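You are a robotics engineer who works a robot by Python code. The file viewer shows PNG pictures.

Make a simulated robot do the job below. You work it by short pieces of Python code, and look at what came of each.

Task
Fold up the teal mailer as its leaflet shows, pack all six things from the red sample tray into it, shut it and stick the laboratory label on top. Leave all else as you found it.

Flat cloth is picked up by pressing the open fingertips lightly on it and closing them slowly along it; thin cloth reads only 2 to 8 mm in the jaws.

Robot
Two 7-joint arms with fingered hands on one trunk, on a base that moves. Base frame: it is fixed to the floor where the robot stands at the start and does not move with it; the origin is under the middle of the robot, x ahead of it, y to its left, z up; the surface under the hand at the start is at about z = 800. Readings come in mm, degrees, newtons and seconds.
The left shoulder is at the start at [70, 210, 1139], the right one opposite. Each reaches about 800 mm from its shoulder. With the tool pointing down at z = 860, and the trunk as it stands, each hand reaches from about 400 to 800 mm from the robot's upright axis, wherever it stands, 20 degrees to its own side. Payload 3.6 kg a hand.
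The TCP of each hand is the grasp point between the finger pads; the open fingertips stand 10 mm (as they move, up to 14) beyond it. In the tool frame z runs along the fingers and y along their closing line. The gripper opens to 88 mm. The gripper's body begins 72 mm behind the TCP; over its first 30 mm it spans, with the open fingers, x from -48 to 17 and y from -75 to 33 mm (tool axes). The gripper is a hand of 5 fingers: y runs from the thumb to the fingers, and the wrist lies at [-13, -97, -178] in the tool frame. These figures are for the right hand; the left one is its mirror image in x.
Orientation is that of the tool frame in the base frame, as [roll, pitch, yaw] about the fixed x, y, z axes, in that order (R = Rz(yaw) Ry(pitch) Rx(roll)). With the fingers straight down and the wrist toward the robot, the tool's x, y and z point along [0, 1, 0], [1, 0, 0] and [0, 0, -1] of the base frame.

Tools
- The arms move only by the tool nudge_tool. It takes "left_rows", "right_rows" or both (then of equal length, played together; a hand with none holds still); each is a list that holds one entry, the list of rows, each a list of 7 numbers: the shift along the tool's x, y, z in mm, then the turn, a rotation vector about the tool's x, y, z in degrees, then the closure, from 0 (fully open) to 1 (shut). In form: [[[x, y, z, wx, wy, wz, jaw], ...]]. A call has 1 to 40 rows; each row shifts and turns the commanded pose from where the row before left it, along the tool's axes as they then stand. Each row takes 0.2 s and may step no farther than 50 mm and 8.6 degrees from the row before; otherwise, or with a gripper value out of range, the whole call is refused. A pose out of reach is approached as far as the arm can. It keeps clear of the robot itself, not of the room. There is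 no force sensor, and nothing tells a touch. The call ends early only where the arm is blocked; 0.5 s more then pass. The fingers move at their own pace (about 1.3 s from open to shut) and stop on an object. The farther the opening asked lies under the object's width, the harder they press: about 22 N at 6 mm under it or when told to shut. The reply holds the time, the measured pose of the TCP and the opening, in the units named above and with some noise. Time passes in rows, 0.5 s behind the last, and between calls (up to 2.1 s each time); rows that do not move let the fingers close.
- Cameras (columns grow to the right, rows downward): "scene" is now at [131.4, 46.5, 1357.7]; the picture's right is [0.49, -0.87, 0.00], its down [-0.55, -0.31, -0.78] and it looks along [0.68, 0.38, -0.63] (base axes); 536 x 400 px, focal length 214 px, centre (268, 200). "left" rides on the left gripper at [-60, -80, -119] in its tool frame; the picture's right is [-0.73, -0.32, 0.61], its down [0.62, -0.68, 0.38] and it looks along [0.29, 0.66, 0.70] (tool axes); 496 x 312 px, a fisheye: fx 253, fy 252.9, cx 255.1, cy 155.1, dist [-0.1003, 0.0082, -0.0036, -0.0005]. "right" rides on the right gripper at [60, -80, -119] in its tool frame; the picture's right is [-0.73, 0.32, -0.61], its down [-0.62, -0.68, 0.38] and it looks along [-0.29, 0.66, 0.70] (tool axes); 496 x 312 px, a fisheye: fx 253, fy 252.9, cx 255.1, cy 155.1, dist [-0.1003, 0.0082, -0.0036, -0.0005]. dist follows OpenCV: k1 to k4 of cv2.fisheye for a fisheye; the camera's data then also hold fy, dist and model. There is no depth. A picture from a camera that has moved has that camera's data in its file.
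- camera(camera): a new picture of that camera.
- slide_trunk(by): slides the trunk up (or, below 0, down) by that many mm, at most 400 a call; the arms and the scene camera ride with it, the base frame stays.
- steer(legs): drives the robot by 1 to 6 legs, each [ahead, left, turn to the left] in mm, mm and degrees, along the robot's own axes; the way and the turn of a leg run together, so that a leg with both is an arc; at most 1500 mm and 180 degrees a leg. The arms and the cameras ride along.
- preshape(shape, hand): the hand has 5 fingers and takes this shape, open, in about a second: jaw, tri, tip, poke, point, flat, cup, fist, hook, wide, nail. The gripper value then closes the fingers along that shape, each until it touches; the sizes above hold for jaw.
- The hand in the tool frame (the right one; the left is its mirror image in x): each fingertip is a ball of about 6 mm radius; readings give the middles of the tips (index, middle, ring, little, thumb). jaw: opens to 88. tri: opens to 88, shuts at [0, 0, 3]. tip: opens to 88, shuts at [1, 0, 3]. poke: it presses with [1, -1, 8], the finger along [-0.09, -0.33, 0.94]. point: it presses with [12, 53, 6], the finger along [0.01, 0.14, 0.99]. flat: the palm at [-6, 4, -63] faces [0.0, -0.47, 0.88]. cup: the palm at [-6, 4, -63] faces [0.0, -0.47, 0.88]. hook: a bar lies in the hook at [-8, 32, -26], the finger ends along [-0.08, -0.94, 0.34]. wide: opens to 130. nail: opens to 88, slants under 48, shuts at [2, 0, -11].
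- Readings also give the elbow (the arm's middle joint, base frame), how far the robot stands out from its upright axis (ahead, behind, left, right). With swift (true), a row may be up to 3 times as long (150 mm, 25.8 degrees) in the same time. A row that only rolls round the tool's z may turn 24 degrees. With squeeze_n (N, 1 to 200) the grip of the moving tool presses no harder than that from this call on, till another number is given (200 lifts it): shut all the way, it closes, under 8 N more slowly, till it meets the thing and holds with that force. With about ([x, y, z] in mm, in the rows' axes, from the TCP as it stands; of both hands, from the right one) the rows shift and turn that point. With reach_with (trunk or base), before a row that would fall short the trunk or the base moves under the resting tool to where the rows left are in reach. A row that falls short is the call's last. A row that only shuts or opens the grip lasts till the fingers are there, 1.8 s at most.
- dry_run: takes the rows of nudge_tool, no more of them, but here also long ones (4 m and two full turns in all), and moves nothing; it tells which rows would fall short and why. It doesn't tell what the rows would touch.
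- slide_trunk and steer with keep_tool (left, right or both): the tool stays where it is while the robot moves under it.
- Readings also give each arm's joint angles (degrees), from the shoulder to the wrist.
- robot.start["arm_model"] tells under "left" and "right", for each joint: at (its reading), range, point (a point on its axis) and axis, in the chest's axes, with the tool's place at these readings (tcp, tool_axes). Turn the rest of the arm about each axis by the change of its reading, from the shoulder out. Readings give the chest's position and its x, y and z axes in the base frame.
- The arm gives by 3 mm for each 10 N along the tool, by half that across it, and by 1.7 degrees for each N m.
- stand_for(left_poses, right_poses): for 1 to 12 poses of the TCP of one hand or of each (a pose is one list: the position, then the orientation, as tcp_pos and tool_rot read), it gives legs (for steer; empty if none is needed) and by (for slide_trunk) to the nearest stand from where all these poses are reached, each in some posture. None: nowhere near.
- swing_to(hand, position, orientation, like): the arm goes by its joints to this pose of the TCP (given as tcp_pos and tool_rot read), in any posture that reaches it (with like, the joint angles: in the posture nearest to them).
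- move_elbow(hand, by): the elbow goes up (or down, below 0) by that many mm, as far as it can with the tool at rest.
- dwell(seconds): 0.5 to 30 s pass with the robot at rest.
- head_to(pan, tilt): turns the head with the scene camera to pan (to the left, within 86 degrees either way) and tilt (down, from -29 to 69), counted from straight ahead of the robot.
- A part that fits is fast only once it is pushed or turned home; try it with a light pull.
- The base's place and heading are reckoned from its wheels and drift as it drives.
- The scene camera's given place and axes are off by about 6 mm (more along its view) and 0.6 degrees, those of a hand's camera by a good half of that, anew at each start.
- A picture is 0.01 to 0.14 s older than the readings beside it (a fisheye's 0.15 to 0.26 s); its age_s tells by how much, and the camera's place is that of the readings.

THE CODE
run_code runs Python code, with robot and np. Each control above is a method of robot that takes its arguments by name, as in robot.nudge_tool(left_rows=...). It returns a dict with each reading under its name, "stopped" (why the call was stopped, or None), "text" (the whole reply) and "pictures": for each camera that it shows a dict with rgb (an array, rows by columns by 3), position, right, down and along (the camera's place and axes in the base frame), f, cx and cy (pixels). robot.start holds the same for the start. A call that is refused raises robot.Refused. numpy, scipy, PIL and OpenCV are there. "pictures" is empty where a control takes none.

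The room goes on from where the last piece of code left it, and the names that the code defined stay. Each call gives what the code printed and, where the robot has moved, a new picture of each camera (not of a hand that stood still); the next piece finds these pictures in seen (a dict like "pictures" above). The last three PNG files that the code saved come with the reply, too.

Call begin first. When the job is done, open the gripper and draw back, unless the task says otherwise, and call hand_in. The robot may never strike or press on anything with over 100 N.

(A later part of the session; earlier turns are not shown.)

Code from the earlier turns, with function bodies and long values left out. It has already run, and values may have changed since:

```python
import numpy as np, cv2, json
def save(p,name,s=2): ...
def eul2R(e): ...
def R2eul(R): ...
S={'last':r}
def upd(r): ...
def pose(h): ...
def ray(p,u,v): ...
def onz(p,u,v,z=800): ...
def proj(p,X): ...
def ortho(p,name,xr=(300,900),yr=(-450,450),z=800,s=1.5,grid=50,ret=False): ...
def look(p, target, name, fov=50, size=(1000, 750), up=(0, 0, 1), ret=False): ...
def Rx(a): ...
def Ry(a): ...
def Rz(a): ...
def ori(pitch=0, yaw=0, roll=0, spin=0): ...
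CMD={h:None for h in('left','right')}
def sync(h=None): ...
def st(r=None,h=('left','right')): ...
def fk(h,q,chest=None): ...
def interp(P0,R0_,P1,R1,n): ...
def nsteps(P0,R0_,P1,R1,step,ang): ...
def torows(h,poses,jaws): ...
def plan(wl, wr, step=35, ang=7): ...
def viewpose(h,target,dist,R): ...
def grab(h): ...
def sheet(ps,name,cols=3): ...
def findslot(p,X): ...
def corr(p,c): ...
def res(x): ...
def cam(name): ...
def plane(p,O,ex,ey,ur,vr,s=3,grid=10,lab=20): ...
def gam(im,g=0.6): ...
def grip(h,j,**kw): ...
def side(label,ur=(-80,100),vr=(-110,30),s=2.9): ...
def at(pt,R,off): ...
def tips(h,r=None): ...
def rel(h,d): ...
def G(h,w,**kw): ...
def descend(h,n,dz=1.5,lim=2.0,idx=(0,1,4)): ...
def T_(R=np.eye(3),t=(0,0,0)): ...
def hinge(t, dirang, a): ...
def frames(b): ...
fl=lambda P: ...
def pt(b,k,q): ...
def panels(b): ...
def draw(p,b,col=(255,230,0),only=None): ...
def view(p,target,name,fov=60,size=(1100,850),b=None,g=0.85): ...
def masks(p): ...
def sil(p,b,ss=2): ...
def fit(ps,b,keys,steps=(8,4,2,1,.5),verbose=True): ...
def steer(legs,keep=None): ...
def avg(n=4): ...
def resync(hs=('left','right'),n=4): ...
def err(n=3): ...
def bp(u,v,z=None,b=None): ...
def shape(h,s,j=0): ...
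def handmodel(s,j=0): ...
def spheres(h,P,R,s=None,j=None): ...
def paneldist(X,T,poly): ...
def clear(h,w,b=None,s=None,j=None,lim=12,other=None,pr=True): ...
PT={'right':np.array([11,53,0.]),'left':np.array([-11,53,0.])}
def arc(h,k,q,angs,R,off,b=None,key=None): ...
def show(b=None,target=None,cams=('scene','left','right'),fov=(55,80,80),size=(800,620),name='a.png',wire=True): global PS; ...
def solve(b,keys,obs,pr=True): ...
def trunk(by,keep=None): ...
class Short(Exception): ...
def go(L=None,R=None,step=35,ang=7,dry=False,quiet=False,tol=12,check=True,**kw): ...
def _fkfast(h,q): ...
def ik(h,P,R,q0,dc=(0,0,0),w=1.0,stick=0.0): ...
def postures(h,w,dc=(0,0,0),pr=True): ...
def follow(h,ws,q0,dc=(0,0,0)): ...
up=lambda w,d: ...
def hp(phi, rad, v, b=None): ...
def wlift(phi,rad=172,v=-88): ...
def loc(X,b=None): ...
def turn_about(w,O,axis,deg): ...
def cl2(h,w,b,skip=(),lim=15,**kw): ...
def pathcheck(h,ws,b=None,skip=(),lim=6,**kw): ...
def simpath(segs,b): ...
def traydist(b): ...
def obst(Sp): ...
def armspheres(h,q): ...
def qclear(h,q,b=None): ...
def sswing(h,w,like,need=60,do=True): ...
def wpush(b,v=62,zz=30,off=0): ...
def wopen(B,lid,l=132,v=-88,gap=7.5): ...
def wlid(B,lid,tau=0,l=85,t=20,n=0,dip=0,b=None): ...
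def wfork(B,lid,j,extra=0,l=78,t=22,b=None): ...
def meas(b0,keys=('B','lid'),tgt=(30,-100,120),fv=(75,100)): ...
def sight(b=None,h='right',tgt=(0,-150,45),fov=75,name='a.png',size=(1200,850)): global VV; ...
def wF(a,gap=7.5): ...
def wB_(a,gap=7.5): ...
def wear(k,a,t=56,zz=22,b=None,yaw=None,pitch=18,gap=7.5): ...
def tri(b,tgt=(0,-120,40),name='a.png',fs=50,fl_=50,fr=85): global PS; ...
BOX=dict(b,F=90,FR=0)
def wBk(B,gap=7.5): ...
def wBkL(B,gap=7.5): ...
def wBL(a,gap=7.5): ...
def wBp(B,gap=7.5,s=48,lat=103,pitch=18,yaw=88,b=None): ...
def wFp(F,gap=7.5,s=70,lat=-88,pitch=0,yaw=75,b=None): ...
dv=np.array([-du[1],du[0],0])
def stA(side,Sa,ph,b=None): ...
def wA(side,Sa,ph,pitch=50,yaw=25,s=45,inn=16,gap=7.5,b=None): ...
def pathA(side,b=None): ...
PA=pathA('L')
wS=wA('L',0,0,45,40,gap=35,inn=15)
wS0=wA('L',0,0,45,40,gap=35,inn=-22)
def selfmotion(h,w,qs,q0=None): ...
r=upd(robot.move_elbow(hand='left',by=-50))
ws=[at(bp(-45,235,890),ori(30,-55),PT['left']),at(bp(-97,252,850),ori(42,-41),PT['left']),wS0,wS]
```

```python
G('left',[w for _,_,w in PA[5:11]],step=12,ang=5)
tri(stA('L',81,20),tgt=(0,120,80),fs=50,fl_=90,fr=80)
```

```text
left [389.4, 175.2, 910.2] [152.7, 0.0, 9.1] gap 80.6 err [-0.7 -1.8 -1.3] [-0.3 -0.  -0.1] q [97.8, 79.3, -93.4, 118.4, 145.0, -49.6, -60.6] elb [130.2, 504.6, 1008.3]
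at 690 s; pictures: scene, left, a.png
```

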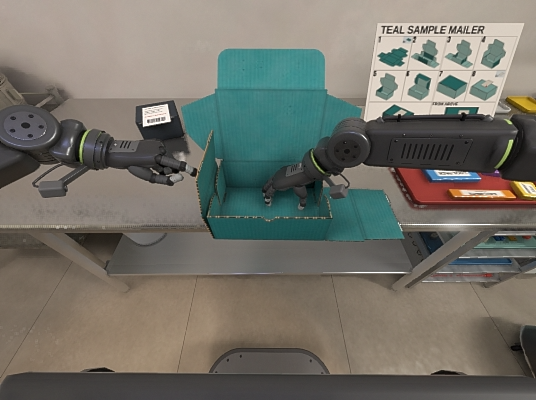

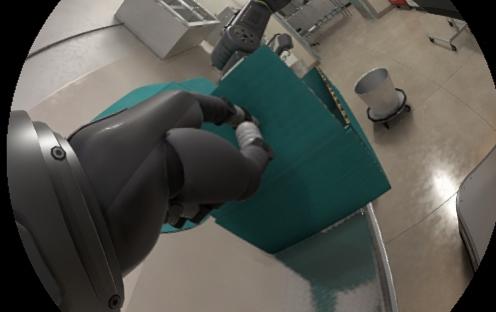

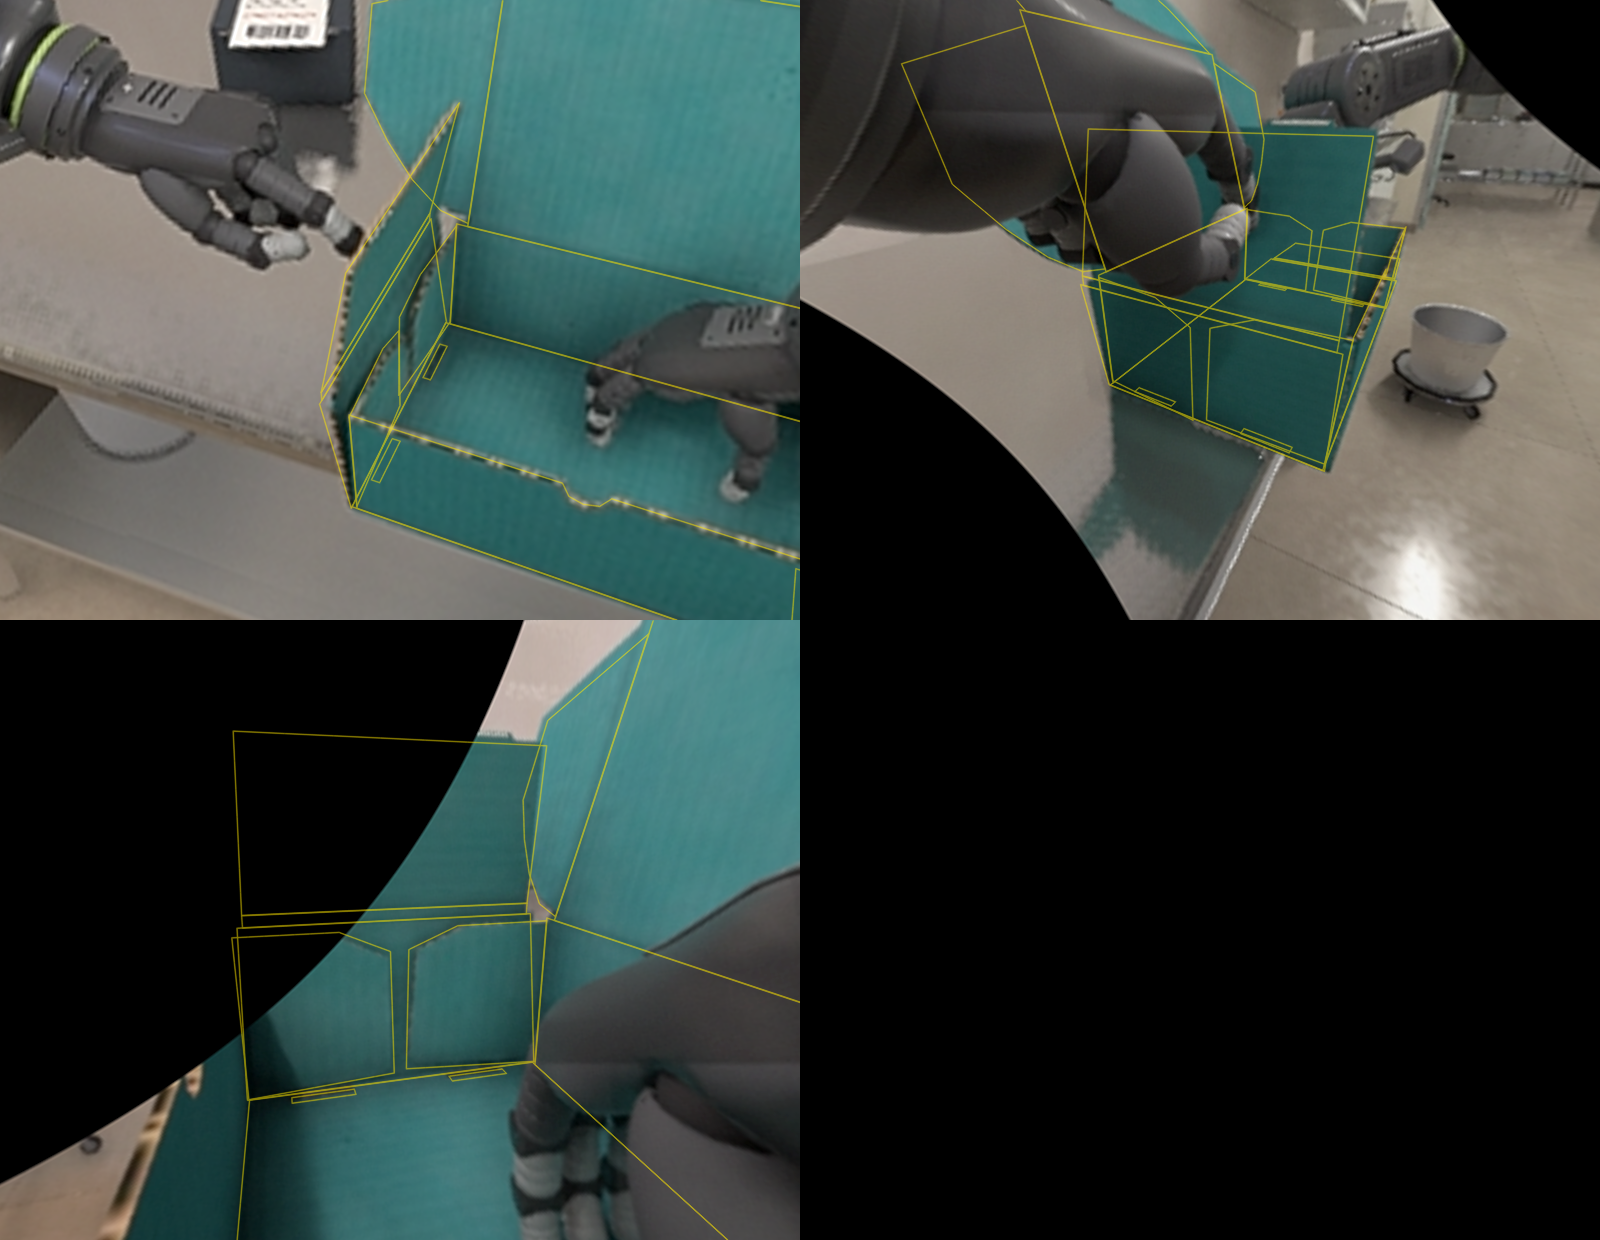

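```python
G('left',[w for _,_,w in PA[11:16]],step=8,ang=5)
st(None,['right'])
tri(stA('L',90,80),tgt=(0,100,70),fs=45,fl_=90,fr=80)
```

```text
left [390.0, 119.5, 881.2] [155.8, 0.0, 9.4] gap 0.0 err [ 0.9 -0.  -2. ] [-0.2 -0.   0.2] q [96.3, 71.3, -96.8, 122.9, 133.9, -38.6, -50.8] elb [168.1, 490.2, 1013.0]
right [419.1, -36.8, 812.1] [179.4, 0.0, 169.3] gap 60.7 err [-0.4  2.8  3.4] [ 0.6 -0.1  0.1] q [102.9, 41.3, -108.1, 113.4, 104.0, -40.6, -14.1] elb [288.5, -394.5, 1050.8]
at 693 s; pictures: scene, left, a.png
```

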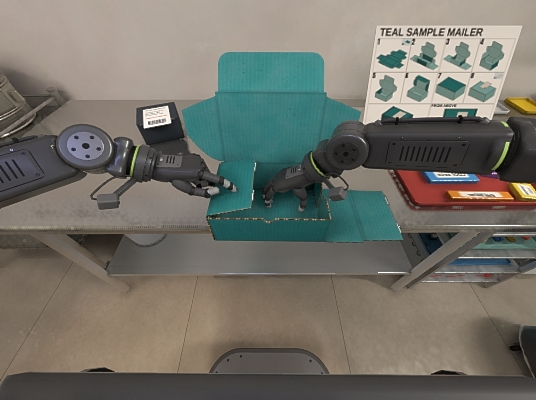

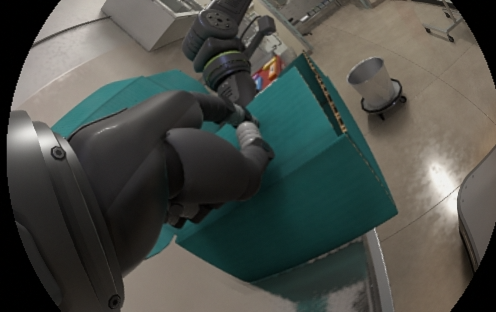

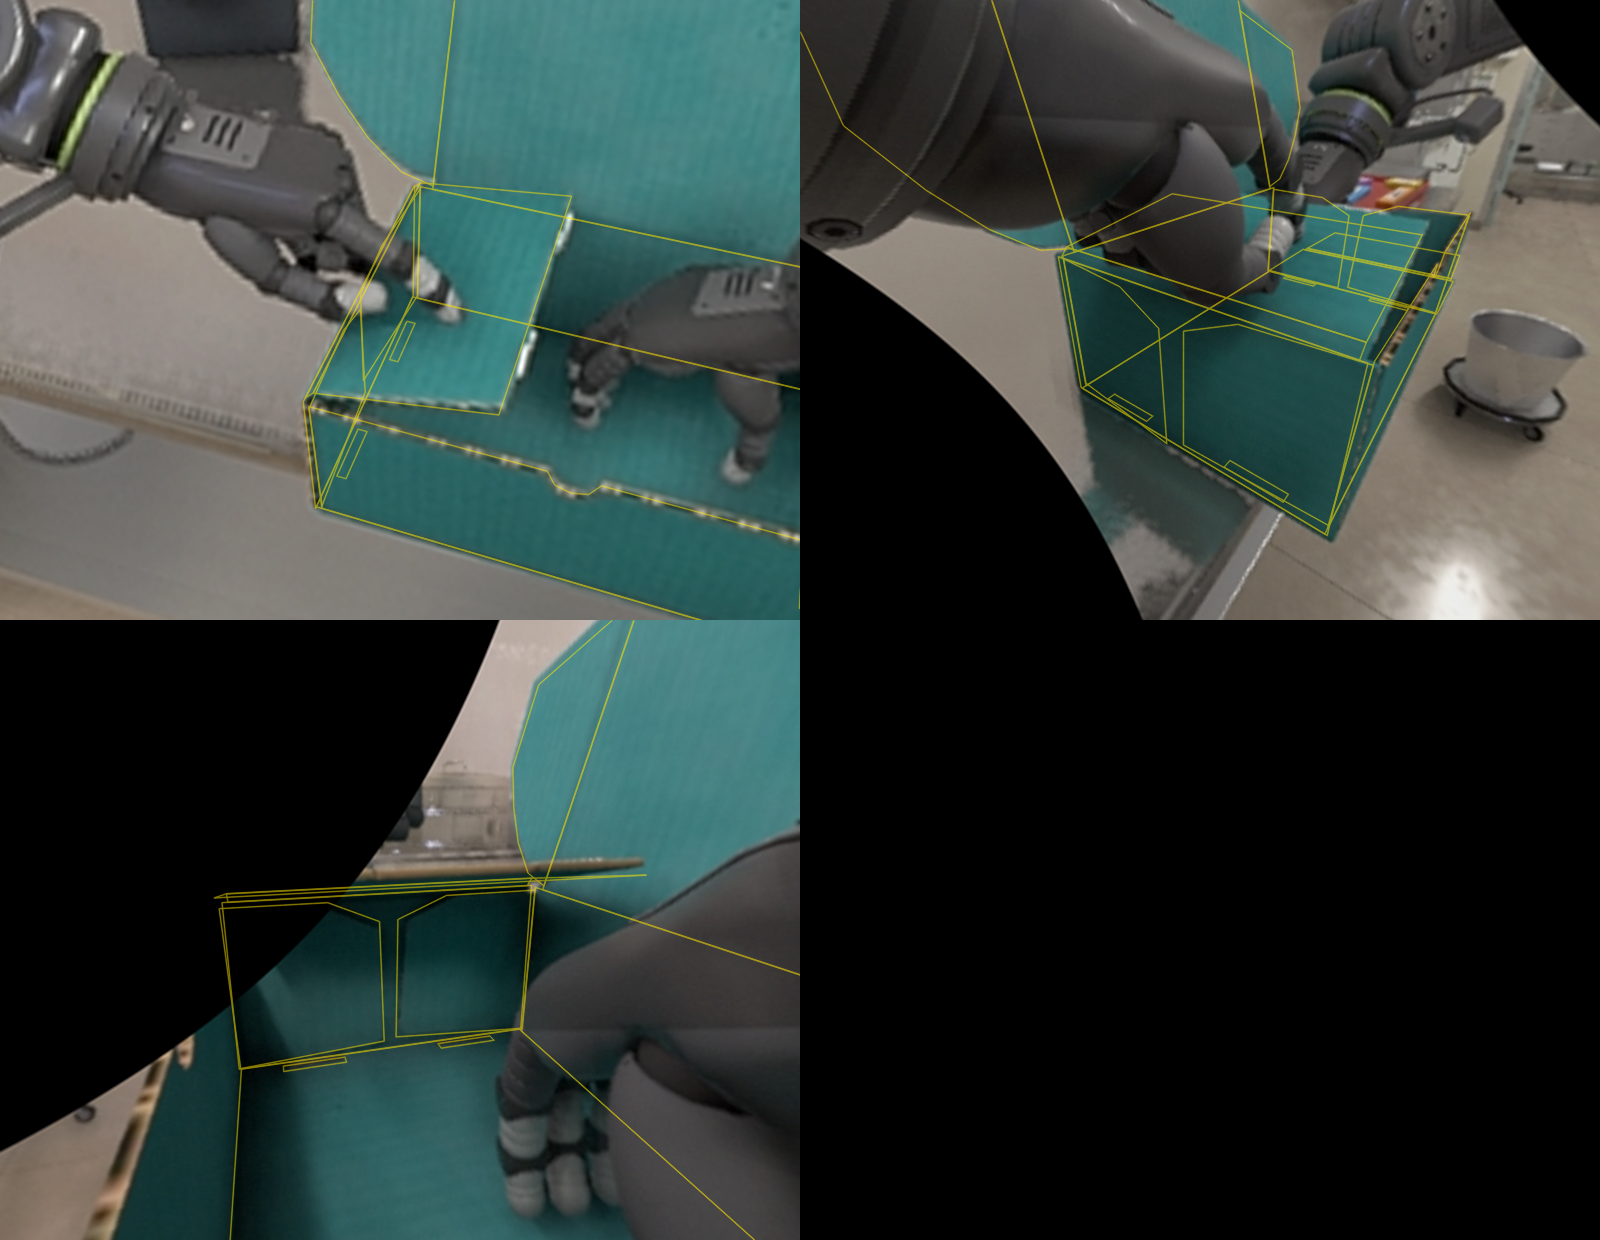

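```python
back=[wA('L',Sa,ph,pitch=25,yaw=80,inn=50,gap=g) for Sa,ph,g in ((90,60,7.5),(90,40,7.5),(85,25,7.5),(72,22,7.5),(60,20,10),(55,20,35))]
G('left',back,step=14)
def yj(j): return 6.5+43.5*(1-j)
def wB1(side,Sa,ph,pitch,j,s=57,gap=7,u=-8,b=None):
    sg=1 if side=='L' else -1; bb=stA(side,Sa,ph,b); R=ori(pitch,-sg*90+bb['th'])
    return (pt(bb,'I'+side,(s,-sg*u,-gap))-R@np.array([0,yj(j),3.]),R,j)
def wB2(side,ph,s,h,pen=0.5,gap=7,u=-8,b=None):
    sg=1 if side=='L' else -1; bb=stA(side,90,ph,b)
    Fc=pt(bb,'I'+side,(s,-sg*u,-gap)); Tc=pt(bb,'S'+side,(h,-sg*u,-7+pen)); D=Fc-Tc; d=np.linalg.norm(D)
    pitch=np.degrees(np.arcsin(D[2]/d)); j=1-(d/2-6.5)/43.5; R=ori(pitch,-sg*90+bb['th'])
    return ((Fc+Tc)/2-R@np.array([0,0,2.7]),R,j),pitch
PH=[80,90,100,110,120,128,136,143,150,156,162,168,173,178]
def pathB(side,b=None,**kw): return [(ph,)+wB2(side,ph,np.interp(ph,[80,120,180],[58,56,52]),np.interp(ph,[80,100,135,180],[58,55,44,32]),b=b,**kw) for ph in PH]
PB=pathB('L')
for ph,w,p in PB: print(ph,'pitch %.0f j %.2f'%(p,w[2]),w[0].round(),cl2('left',w,stA('L',90,ph),lim=7,s='jaw',j=w[2]))
b=stA('L',62,22)
tri(b,tgt=(0,140,70),fs=50,fl_=90,fr=80)
```

```text
left [391.2, 260.8, 884.6] [155.0, 0.1, 9.3] gap 0.0 err [ 0.  -1.4 -2.7] [-0.   0.1  0.1] q [90.6, 85.6, -90.0, 108.7, 147.7, -61.9, -72.7] elb [95.9, 513.1, 1003.1]
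80 pitch 36 j 0.21 [402.  92. 885.] [(-1.7, 'FL', 'th'), (-1.0, 'SL', 'th'), (-0.6, 'IL', 'f0'), (-0.6, 'IL', 'f1'), (2.1, 'IL', 'f2')]
90 pitch 30 j 0.25 [402.  90. 879.] [(-1.7, 'FL', 'th'), (-1.1, 'SL', 'th'), (-0.6, 'IL', 'f0'), (-0.6, 'IL', 'f1'), (2.0, 'IL', 'f2')]
100 pitch 24 j 0.29 [402.  90. 873.] [(-1.8, 'FL', 'th'), (-1.2, 'SL', 'th'), (-0.6, 'IL', 'f0'), (-0.6, 'IL', 'f1'), (1.9, 'IL', 'f2')]
110 pitch 19 j 0.34 [402.  91. 867.] [(-1.9, 'FL', 'th'), (-1.2, 'SL', 'th'), (-0.6, 'IL', 'f0'), (-0.6, 'IL', 'f1'), (1.7, 'IL', 'f2')]
120 pitch 14 j 0.39 [402.  92. 861.] [(-2.0, 'FL', 'th'), (-1.3, 'SL', 'th'), (-0.7, 'IL', 'f0'), (-0.7, 'IL', 'f1'), (1.5, 'IL', 'f2')]
128 pitch 11 j 0.45 [402.  94. 856.] [(-2.0, 'FL', 'th'), (-1.4, 'SL', 'th'), (-0.7, 'IL', 'f0'), (-0.7, 'IL', 'f1'), (1.3, 'IL', 'f2')]
136 pitch 8 j 0.51 [402.  96. 851.] [(-2.1, 'FL', 'th'), (-1.5, 'SL', 'th'), (-0.7, 'IL', 'f0'), (-0.7, 'IL', 'f1'), (1.1, 'IL', 'f2')]
143 pitch 5 j 0.57 [402.  98. 848.] [(-2.2, 'FL', 'th'), (-1.5, 'SL', 'th'), (-0.7, 'IL', 'f0'), (-0.7, 'IL', 'f1'), (0.9, 'IL', 'f2')]
150 pitch 3 j 0.63 [402. 101. 845.] [(-2.2, 'FL', 'th'), (-1.6, 'SL', 'th'), (-0.7, 'IL', 'f0'), (-0.7, 'IL', 'f1'), (0.7, 'IL', 'f2')]
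156 pitch 1 j 0.68 [402. 103. 842.] [(-2.3, 'FL', 'th'), (-1.6, 'SL', 'th'), (-0.7, 'IL', 'f0'), (-0.7, 'IL', 'f1'), (0.4, 'IL', 'f2')]
162 pitch -0 j 0.74 [402. 105. 840.] [(-2.3, 'FL', 'th'), (-1.7, 'SL', 'th'), (-0.7, 'IL', 'f0'), (-0.7, 'IL', 'f1'), (0.2, 'IL', 'f2')]
168 pitch -1 j 0.80 [403. 108. 839.] [(-2.4, 'FL', 'th'), (-1.7, 'SL', 'th'), (-0.8, 'IL', 'f0'), (-0.8, 'IL', 'f1'), (-0.1, 'IL', 'f2')]
173 pitch -2 j 0.85 [403. 110. 837.] [(-2.4, 'FL', 'th'), (-1.7, 'SL', 'th'), (-0.8, 'IL', 'f0'), (-0.8, 'IL', 'f1'), (-0.3, 'IL', 'f2')]
178 pitch -1 j 0.90 [403. 112. 836.] [(-2.4, 'FL', 'th'), (-1.8, 'SL', 'th'), (-0.8, 'IL', 'f0'), (-0.8, 'IL', 'f1'), (-0.6, 'IL', 'f2')]
at 696 s; pictures: scene, left, a.png
```

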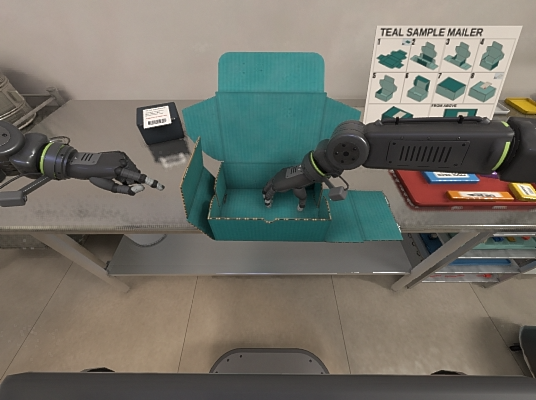

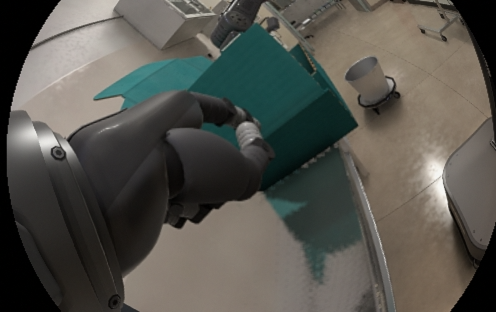

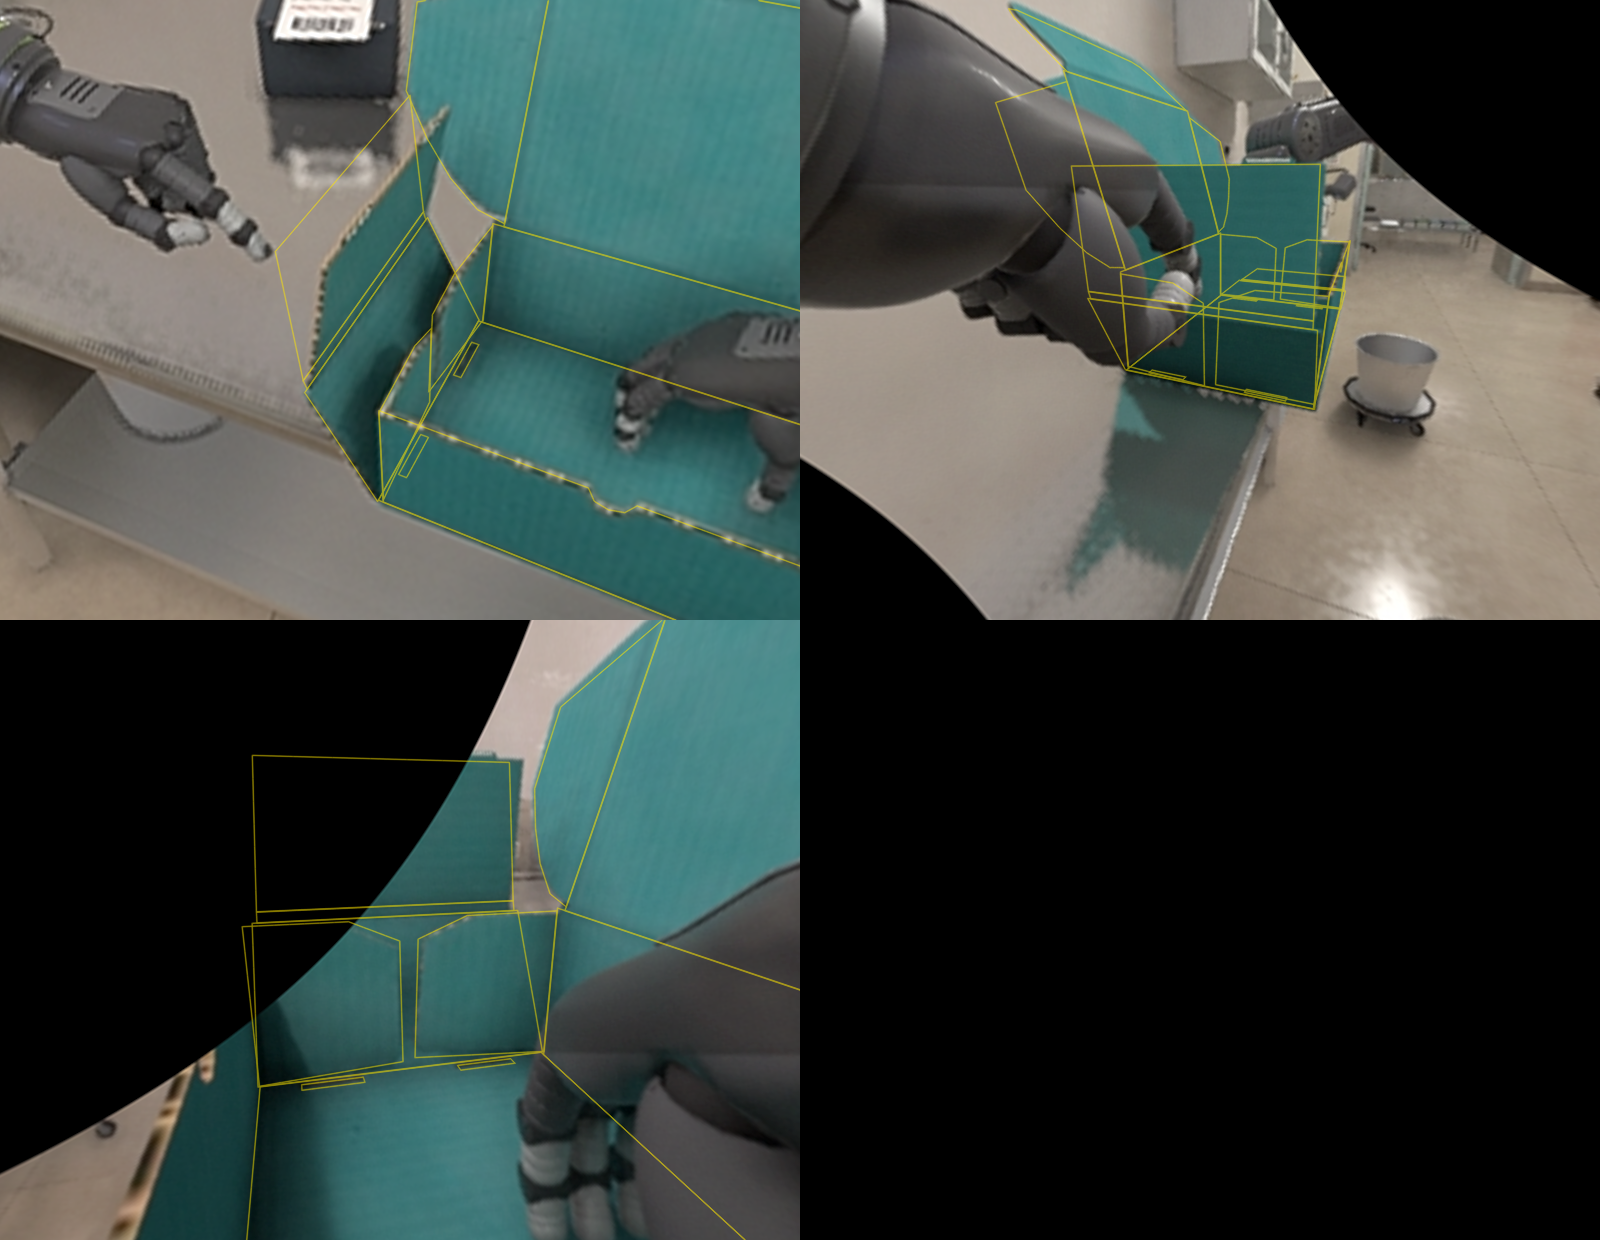

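```python
G('left',[rel('left',dv*25+[0,0,10])])
shape('left','jaw',0.21)
B1=[(63,36,30),(63,36,7),(72,38,7),(81,40,7),(90,42,7),(90,55,7),(90,68,7)]
ws=[wB1('L',Sa,ph,36,0.21,gap=g) for Sa,ph,g in B1]
for (Sa,ph,g),w in zip(B1,ws): print(Sa,ph,cl2('left',w,stA('L',Sa,ph),lim=12))
go(L=ws+[w for _,w,_ in PB],dry=True)
G('left',ws[:1],step=20)
G('left',ws[1:]+[PB[0][1]],step=10)
tri(stA('L',90,80),tgt=(0,100,70),fs=45,fl_=80,fr=80)
```

```text
left [392.6, 285.6, 895.2] [154.9, 0.2, 9.3] gap 0.0 err [ 1.1 -1.6 -2.1] [-0.1  0.2  0.1] q [91.0, 86.8, -88.5, 104.9, 148.8, -67.0, -73.9] elb [91.0, 515.0, 1004.3]
left jaw [[-5.9, 40.1, 2.8], [9.1, 39.7, 2.3], [22.6, 40.8, 0.3], [35.7, 39.3, -11.5], [0.1, -40.0, 2.4]] None
63 36 []
63 36 [(-0.2, 'IL', 'f0'), (-0.2, 'IL', 'f1'), (1.9, 'IL', 'f2'), (10.4, 'IL', 'f3')]
72 38 [(-0.2, 'IL', 'f0'), (-0.2, 'IL', 'f1'), (2.2, 'IL', 'f2')]
81 40 [(-0.3, 'IL', 'f0'), (-0.3, 'IL', 'f1'), (2.5, 'IL', 'f2')]
90 42 [(-0.3, 'IL', 'f0'), (-0.3, 'IL', 'f1'), (2.7, 'IL', 'f2')]
90 55 [(-0.3, 'IL', 'f0'), (-0.3, 'IL', 'f1'), (2.7, 'IL', 'f2')]
90 68 [(-0.3, 'IL', 'f0'), (-0.3, 'IL', 'f1'), (2.6, 'IL', 'f2'), (4.5, 'FL', 'th'), (5.2, 'SL', 'th')]
23 rows: ['every row is in reach']
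left [403.4, 208.9, 918.1] [144.0, -0.1, -0.9] gap 69.4 err [-0.6 -2.3 -3.1] [-0.  -0.1 -0.1] q [86.9, 76.3, -86.6, 103.6, 160.1, -64.9, -81.2] elb [146.1, 497.4, 1007.1]
left [402.2, 91.8, 884.6] [144.0, 0.0, -1.0] gap 69.4 err [-0.1  0.3 -0.4] [-0.3  0.  -0.2] q [77.2, 64.1, -81.4, 112.7, 149.9, -45.0, -73.1] elb [202.7, 470.2, 976.2]
at 706 s; pictures: scene, left, a.png
```

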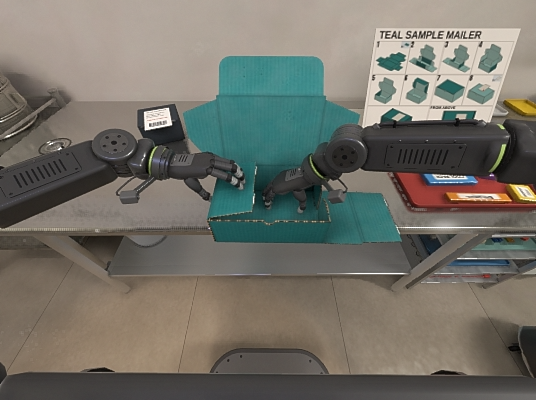

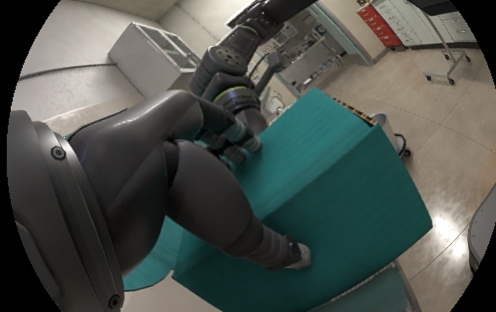

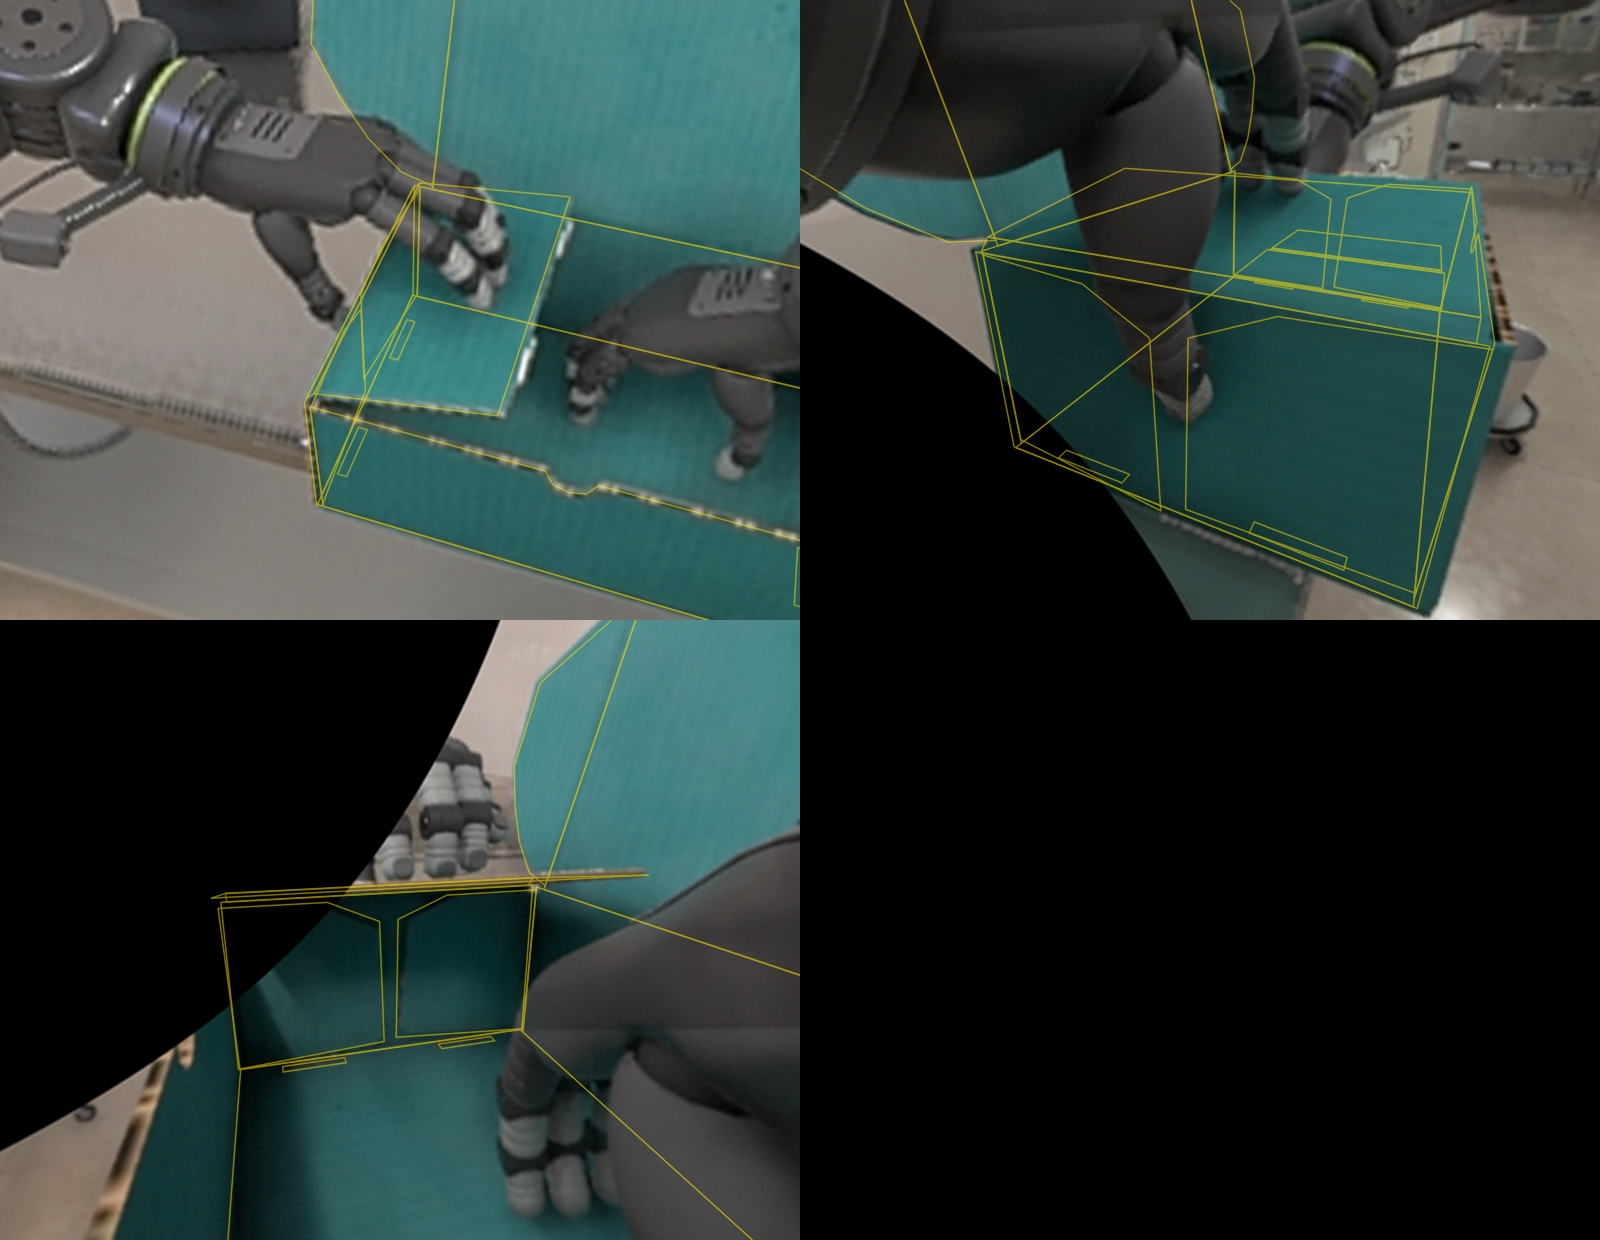

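```python
G('left',[w for _,w,_ in PB[1:4]],step=12,ang=7.5)
print(S['last']['left_fingertips']); st(None,['right'])
tri(stA('L',90,110),tgt=(0,100,70),fs=40,fl_=80,fr=80)
```

```text
left [400.9, 91.2, 865.1] [161.0, -0.2, -0.8] gap 58.8 err [-1.4  0.7 -1.7] [-0.2 -0.2 -0. ] q [88.8, 60.1, -89.6, 114.6, 130.2, -47.7, -52.9] elb [224.3, 460.0, 1004.9]
[[-4.7, 34.9, 3.1], [8.5, 36.1, 2.8], [23.1, 32.2, -0.6], [36.2, 33.1, -10.5], [0.0, -35.6, 3.6]]
right [419.6, -37.1, 812.8] [179.6, 0.0, 169.2] gap 61.9 err [0.1 2.5 4.1] [ 0.4 -0.1 -0. ] q [102.4, 41.0, -108.6, 113.3, 103.2, -40.1, -13.9] elb [288.4, -393.4, 1053.2]
at 707 s; pictures: scene, left, a.png
```

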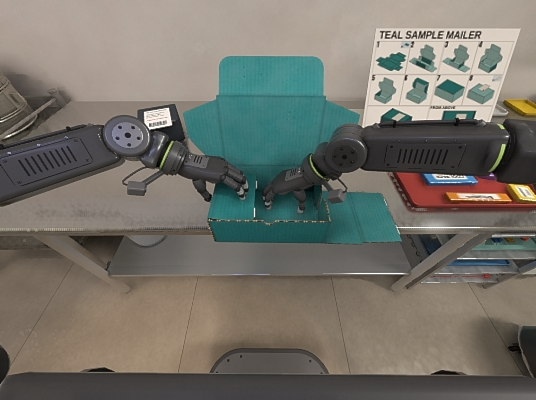

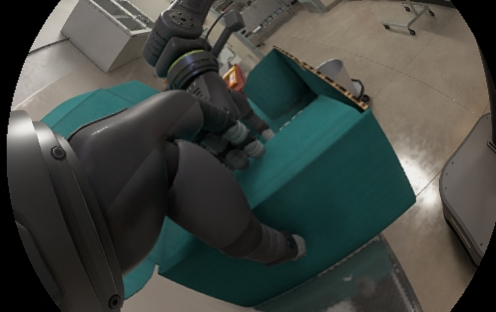

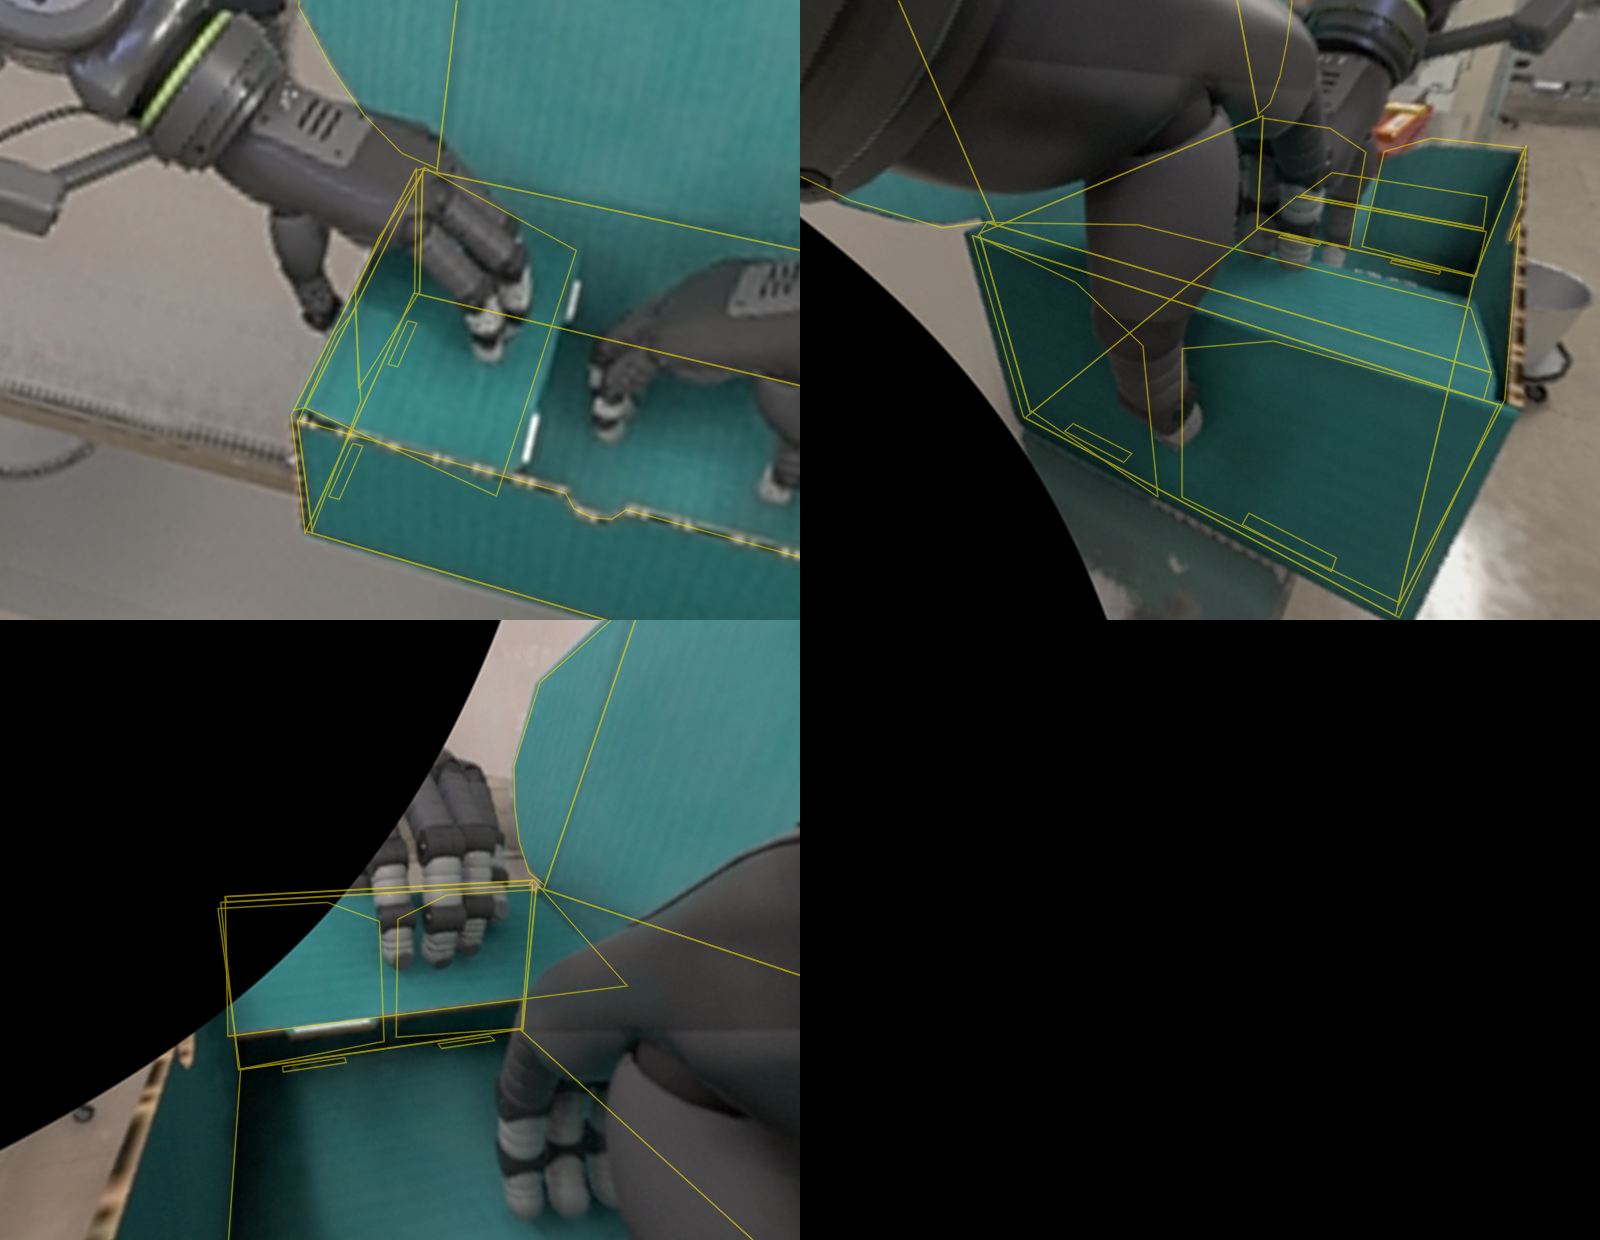

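```python
G('left',[w for _,w,_ in PB[4:11]],step=12,ang=7.5)
print(S['last']['left_fingertips']); st(None,['right'])
tri(stA('L',90,162),tgt=(0,105,30),fs=35,fl_=80,fr=55)
```

```text
left [402.8, 105.5, 839.6] [-179.2, 0.2, -0.7] gap 27.8 err [ 0.3  0.2 -0.8] [0.3 0.2 0.1] q [100.3, 53.6, -100.3, 114.6, 116.2, -55.3, -37.8] elb [244.6, 439.5, 1036.6]
[[-4.9, 17.8, 3.1], [8.7, 18.2, 2.4], [23.4, 22.2, -0.3], [36.5, 17.7, -9.9], [-0.4, -16.2, 1.1]]
right [420.0, -37.0, 813.1] [179.4, 0.1, 169.2] gap 63.3 err [0.5 2.6 4.4] [ 0.6 -0.2  0. ] q [102.7, 41.2, -108.3, 113.4, 103.6, -40.3, -14.0] elb [288.2, -391.8, 1050.9]
at 709 s; pictures: scene, left, a.png
```

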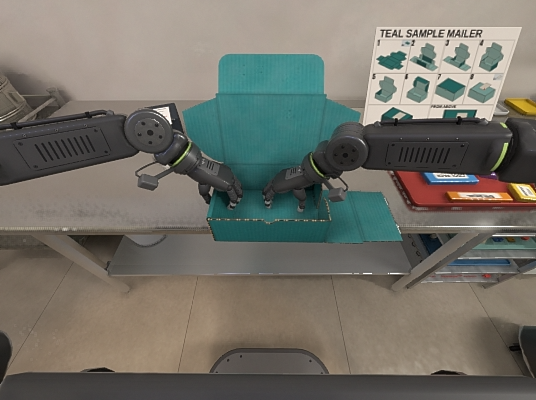

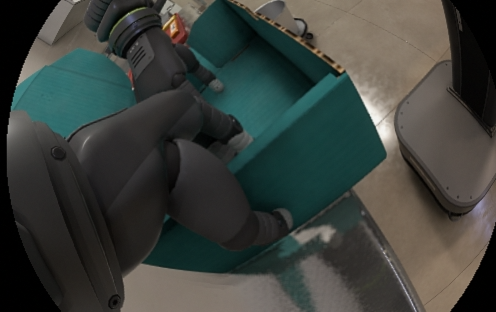

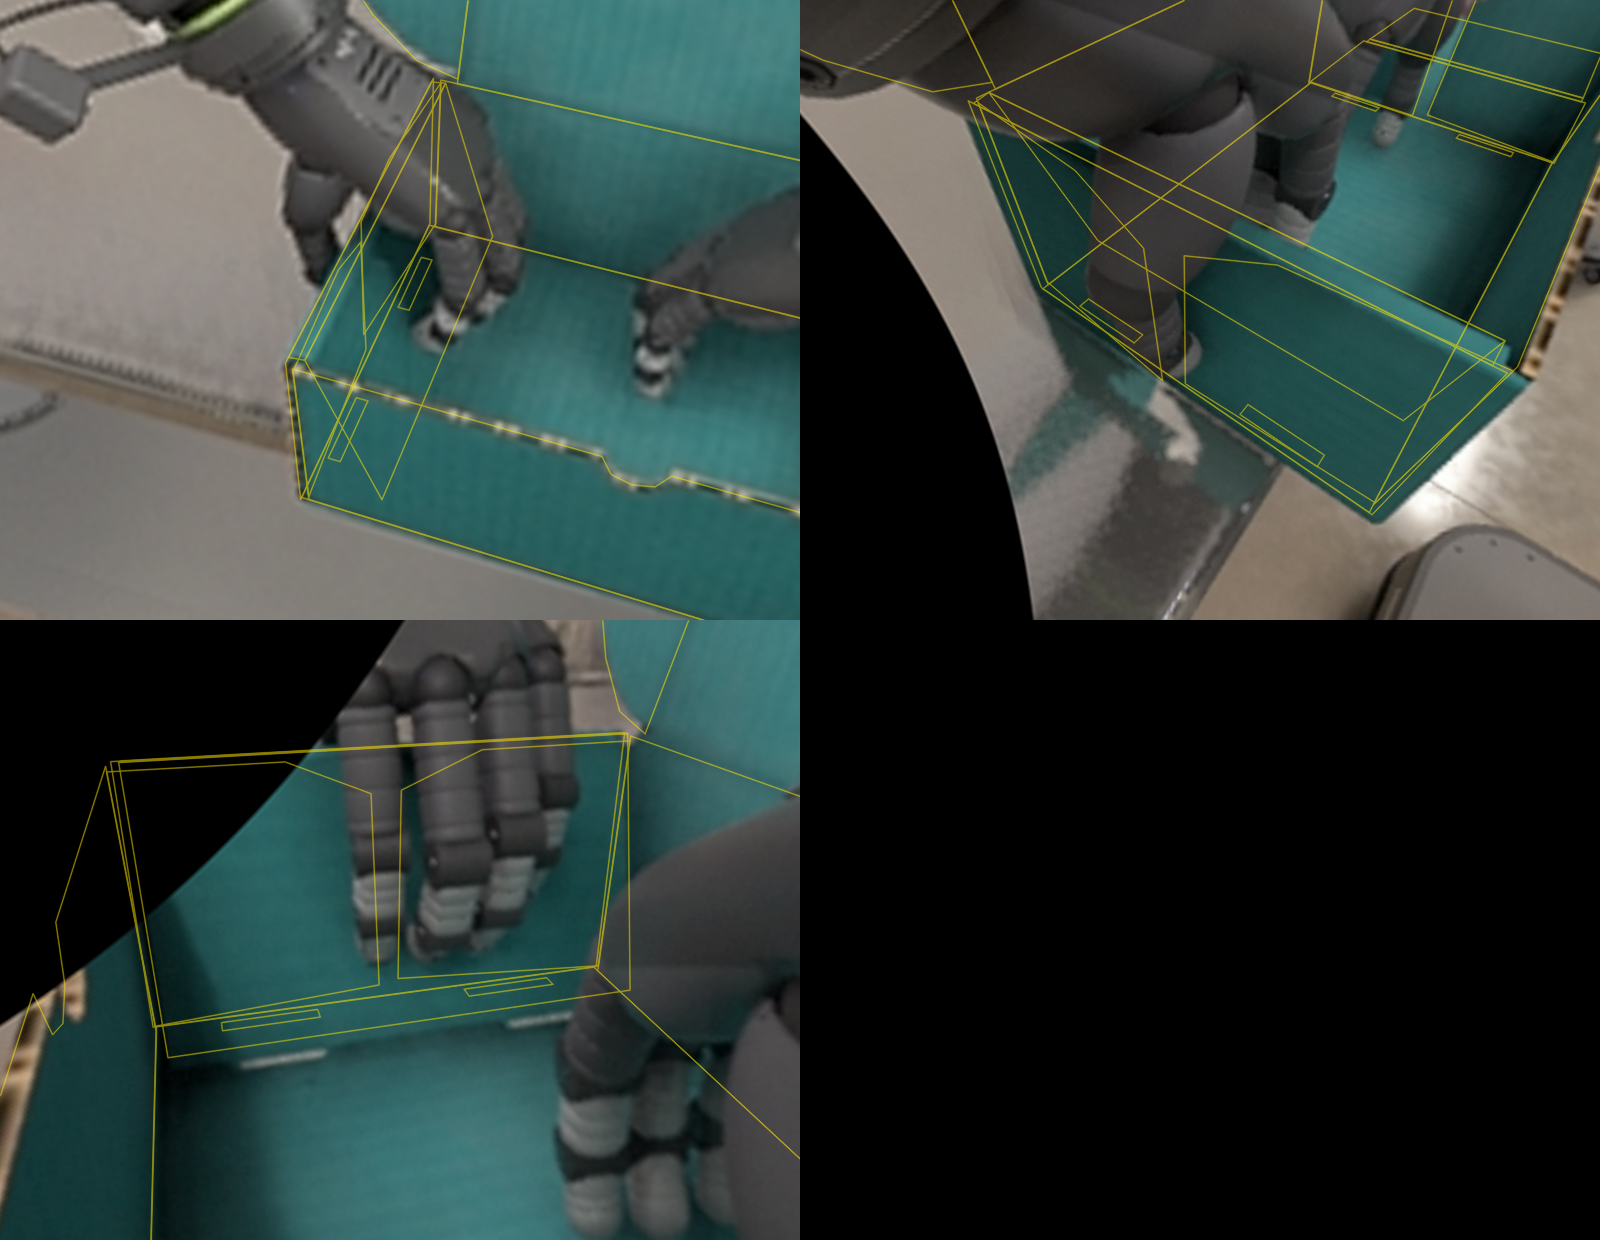

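```python
G('left',[w for _,w,_ in PB[11:]],step=12,ang=7.5)
print(S['last']['left_fingertips'])
pa=cam('right')
G('left',[(CMD['left'][0]+dv*1.5,CMD['left'][1],1.0)]); r=upd(robot.dwell(seconds=1.0)); st(r)
print(S['last']['left_fingertips'])
tri(stA('L',90,180),tgt=(0,105,30),fs=35,fl_=80,fr=55)
view(pa,pt(BOX,'base',(0,105,30)),'b.png',fov=55,size=(800,620));
```

```text
left [402.6, 110.0, 838.7] [-179.4, -0.1, -0.8] gap 21.7 err [ 0.  -2.4  2.6] [-0.2 -0.1 -0. ] q [100.0, 54.5, -100.1, 114.8, 116.1, -55.4, -38.5] elb [245.6, 441.9, 1035.6]
[[-4.9, 17.8, 3.1], [8.9, 17.7, 3.1], [22.9, 17.7, 0.1], [35.9, 14.7, -9.5], [-0.6, -13.8, 1.2]]
left [401.5, 109.0, 838.6] [-179.4, -0.2, -0.9] gap 21.6 err [-1.1 -4.9  2.5] [-0.2 -0.2 -0.1] q [100.0, 54.7, -100.1, 114.9, 116.1, -55.4, -38.7] elb [240.7, 440.7, 1035.9]
left [401.4, 109.0, 838.5] [-179.4, -0.2, -0.9] gap 21.4 err [-1.2 -4.9  2.4] [-0.2 -0.2 -0.1] q [100.0, 54.7, -100.1, 114.9, 116.1, -55.5, -38.7] elb [240.7, 440.7, 1035.9]
right [418.8, -37.8, 811.8] [179.4, 0.0, 169.2] gap 62.4 err [-0.7  1.8  3.1] [ 0.6 -0.1 -0. ] q [102.6, 41.1, -108.3, 113.3, 103.6, -40.3, -14.1] elb [286.8, -393.3, 1051.2]
[[-4.4, 15.8, 2.3], [8.5, 17.1, 2.3], [23.2, 15.5, 0.1], [36.9, 12.7, -10.2], [0.9, -13.7, 0.6]]
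at 713 s; pictures: scene, left, a.png, b.png
```

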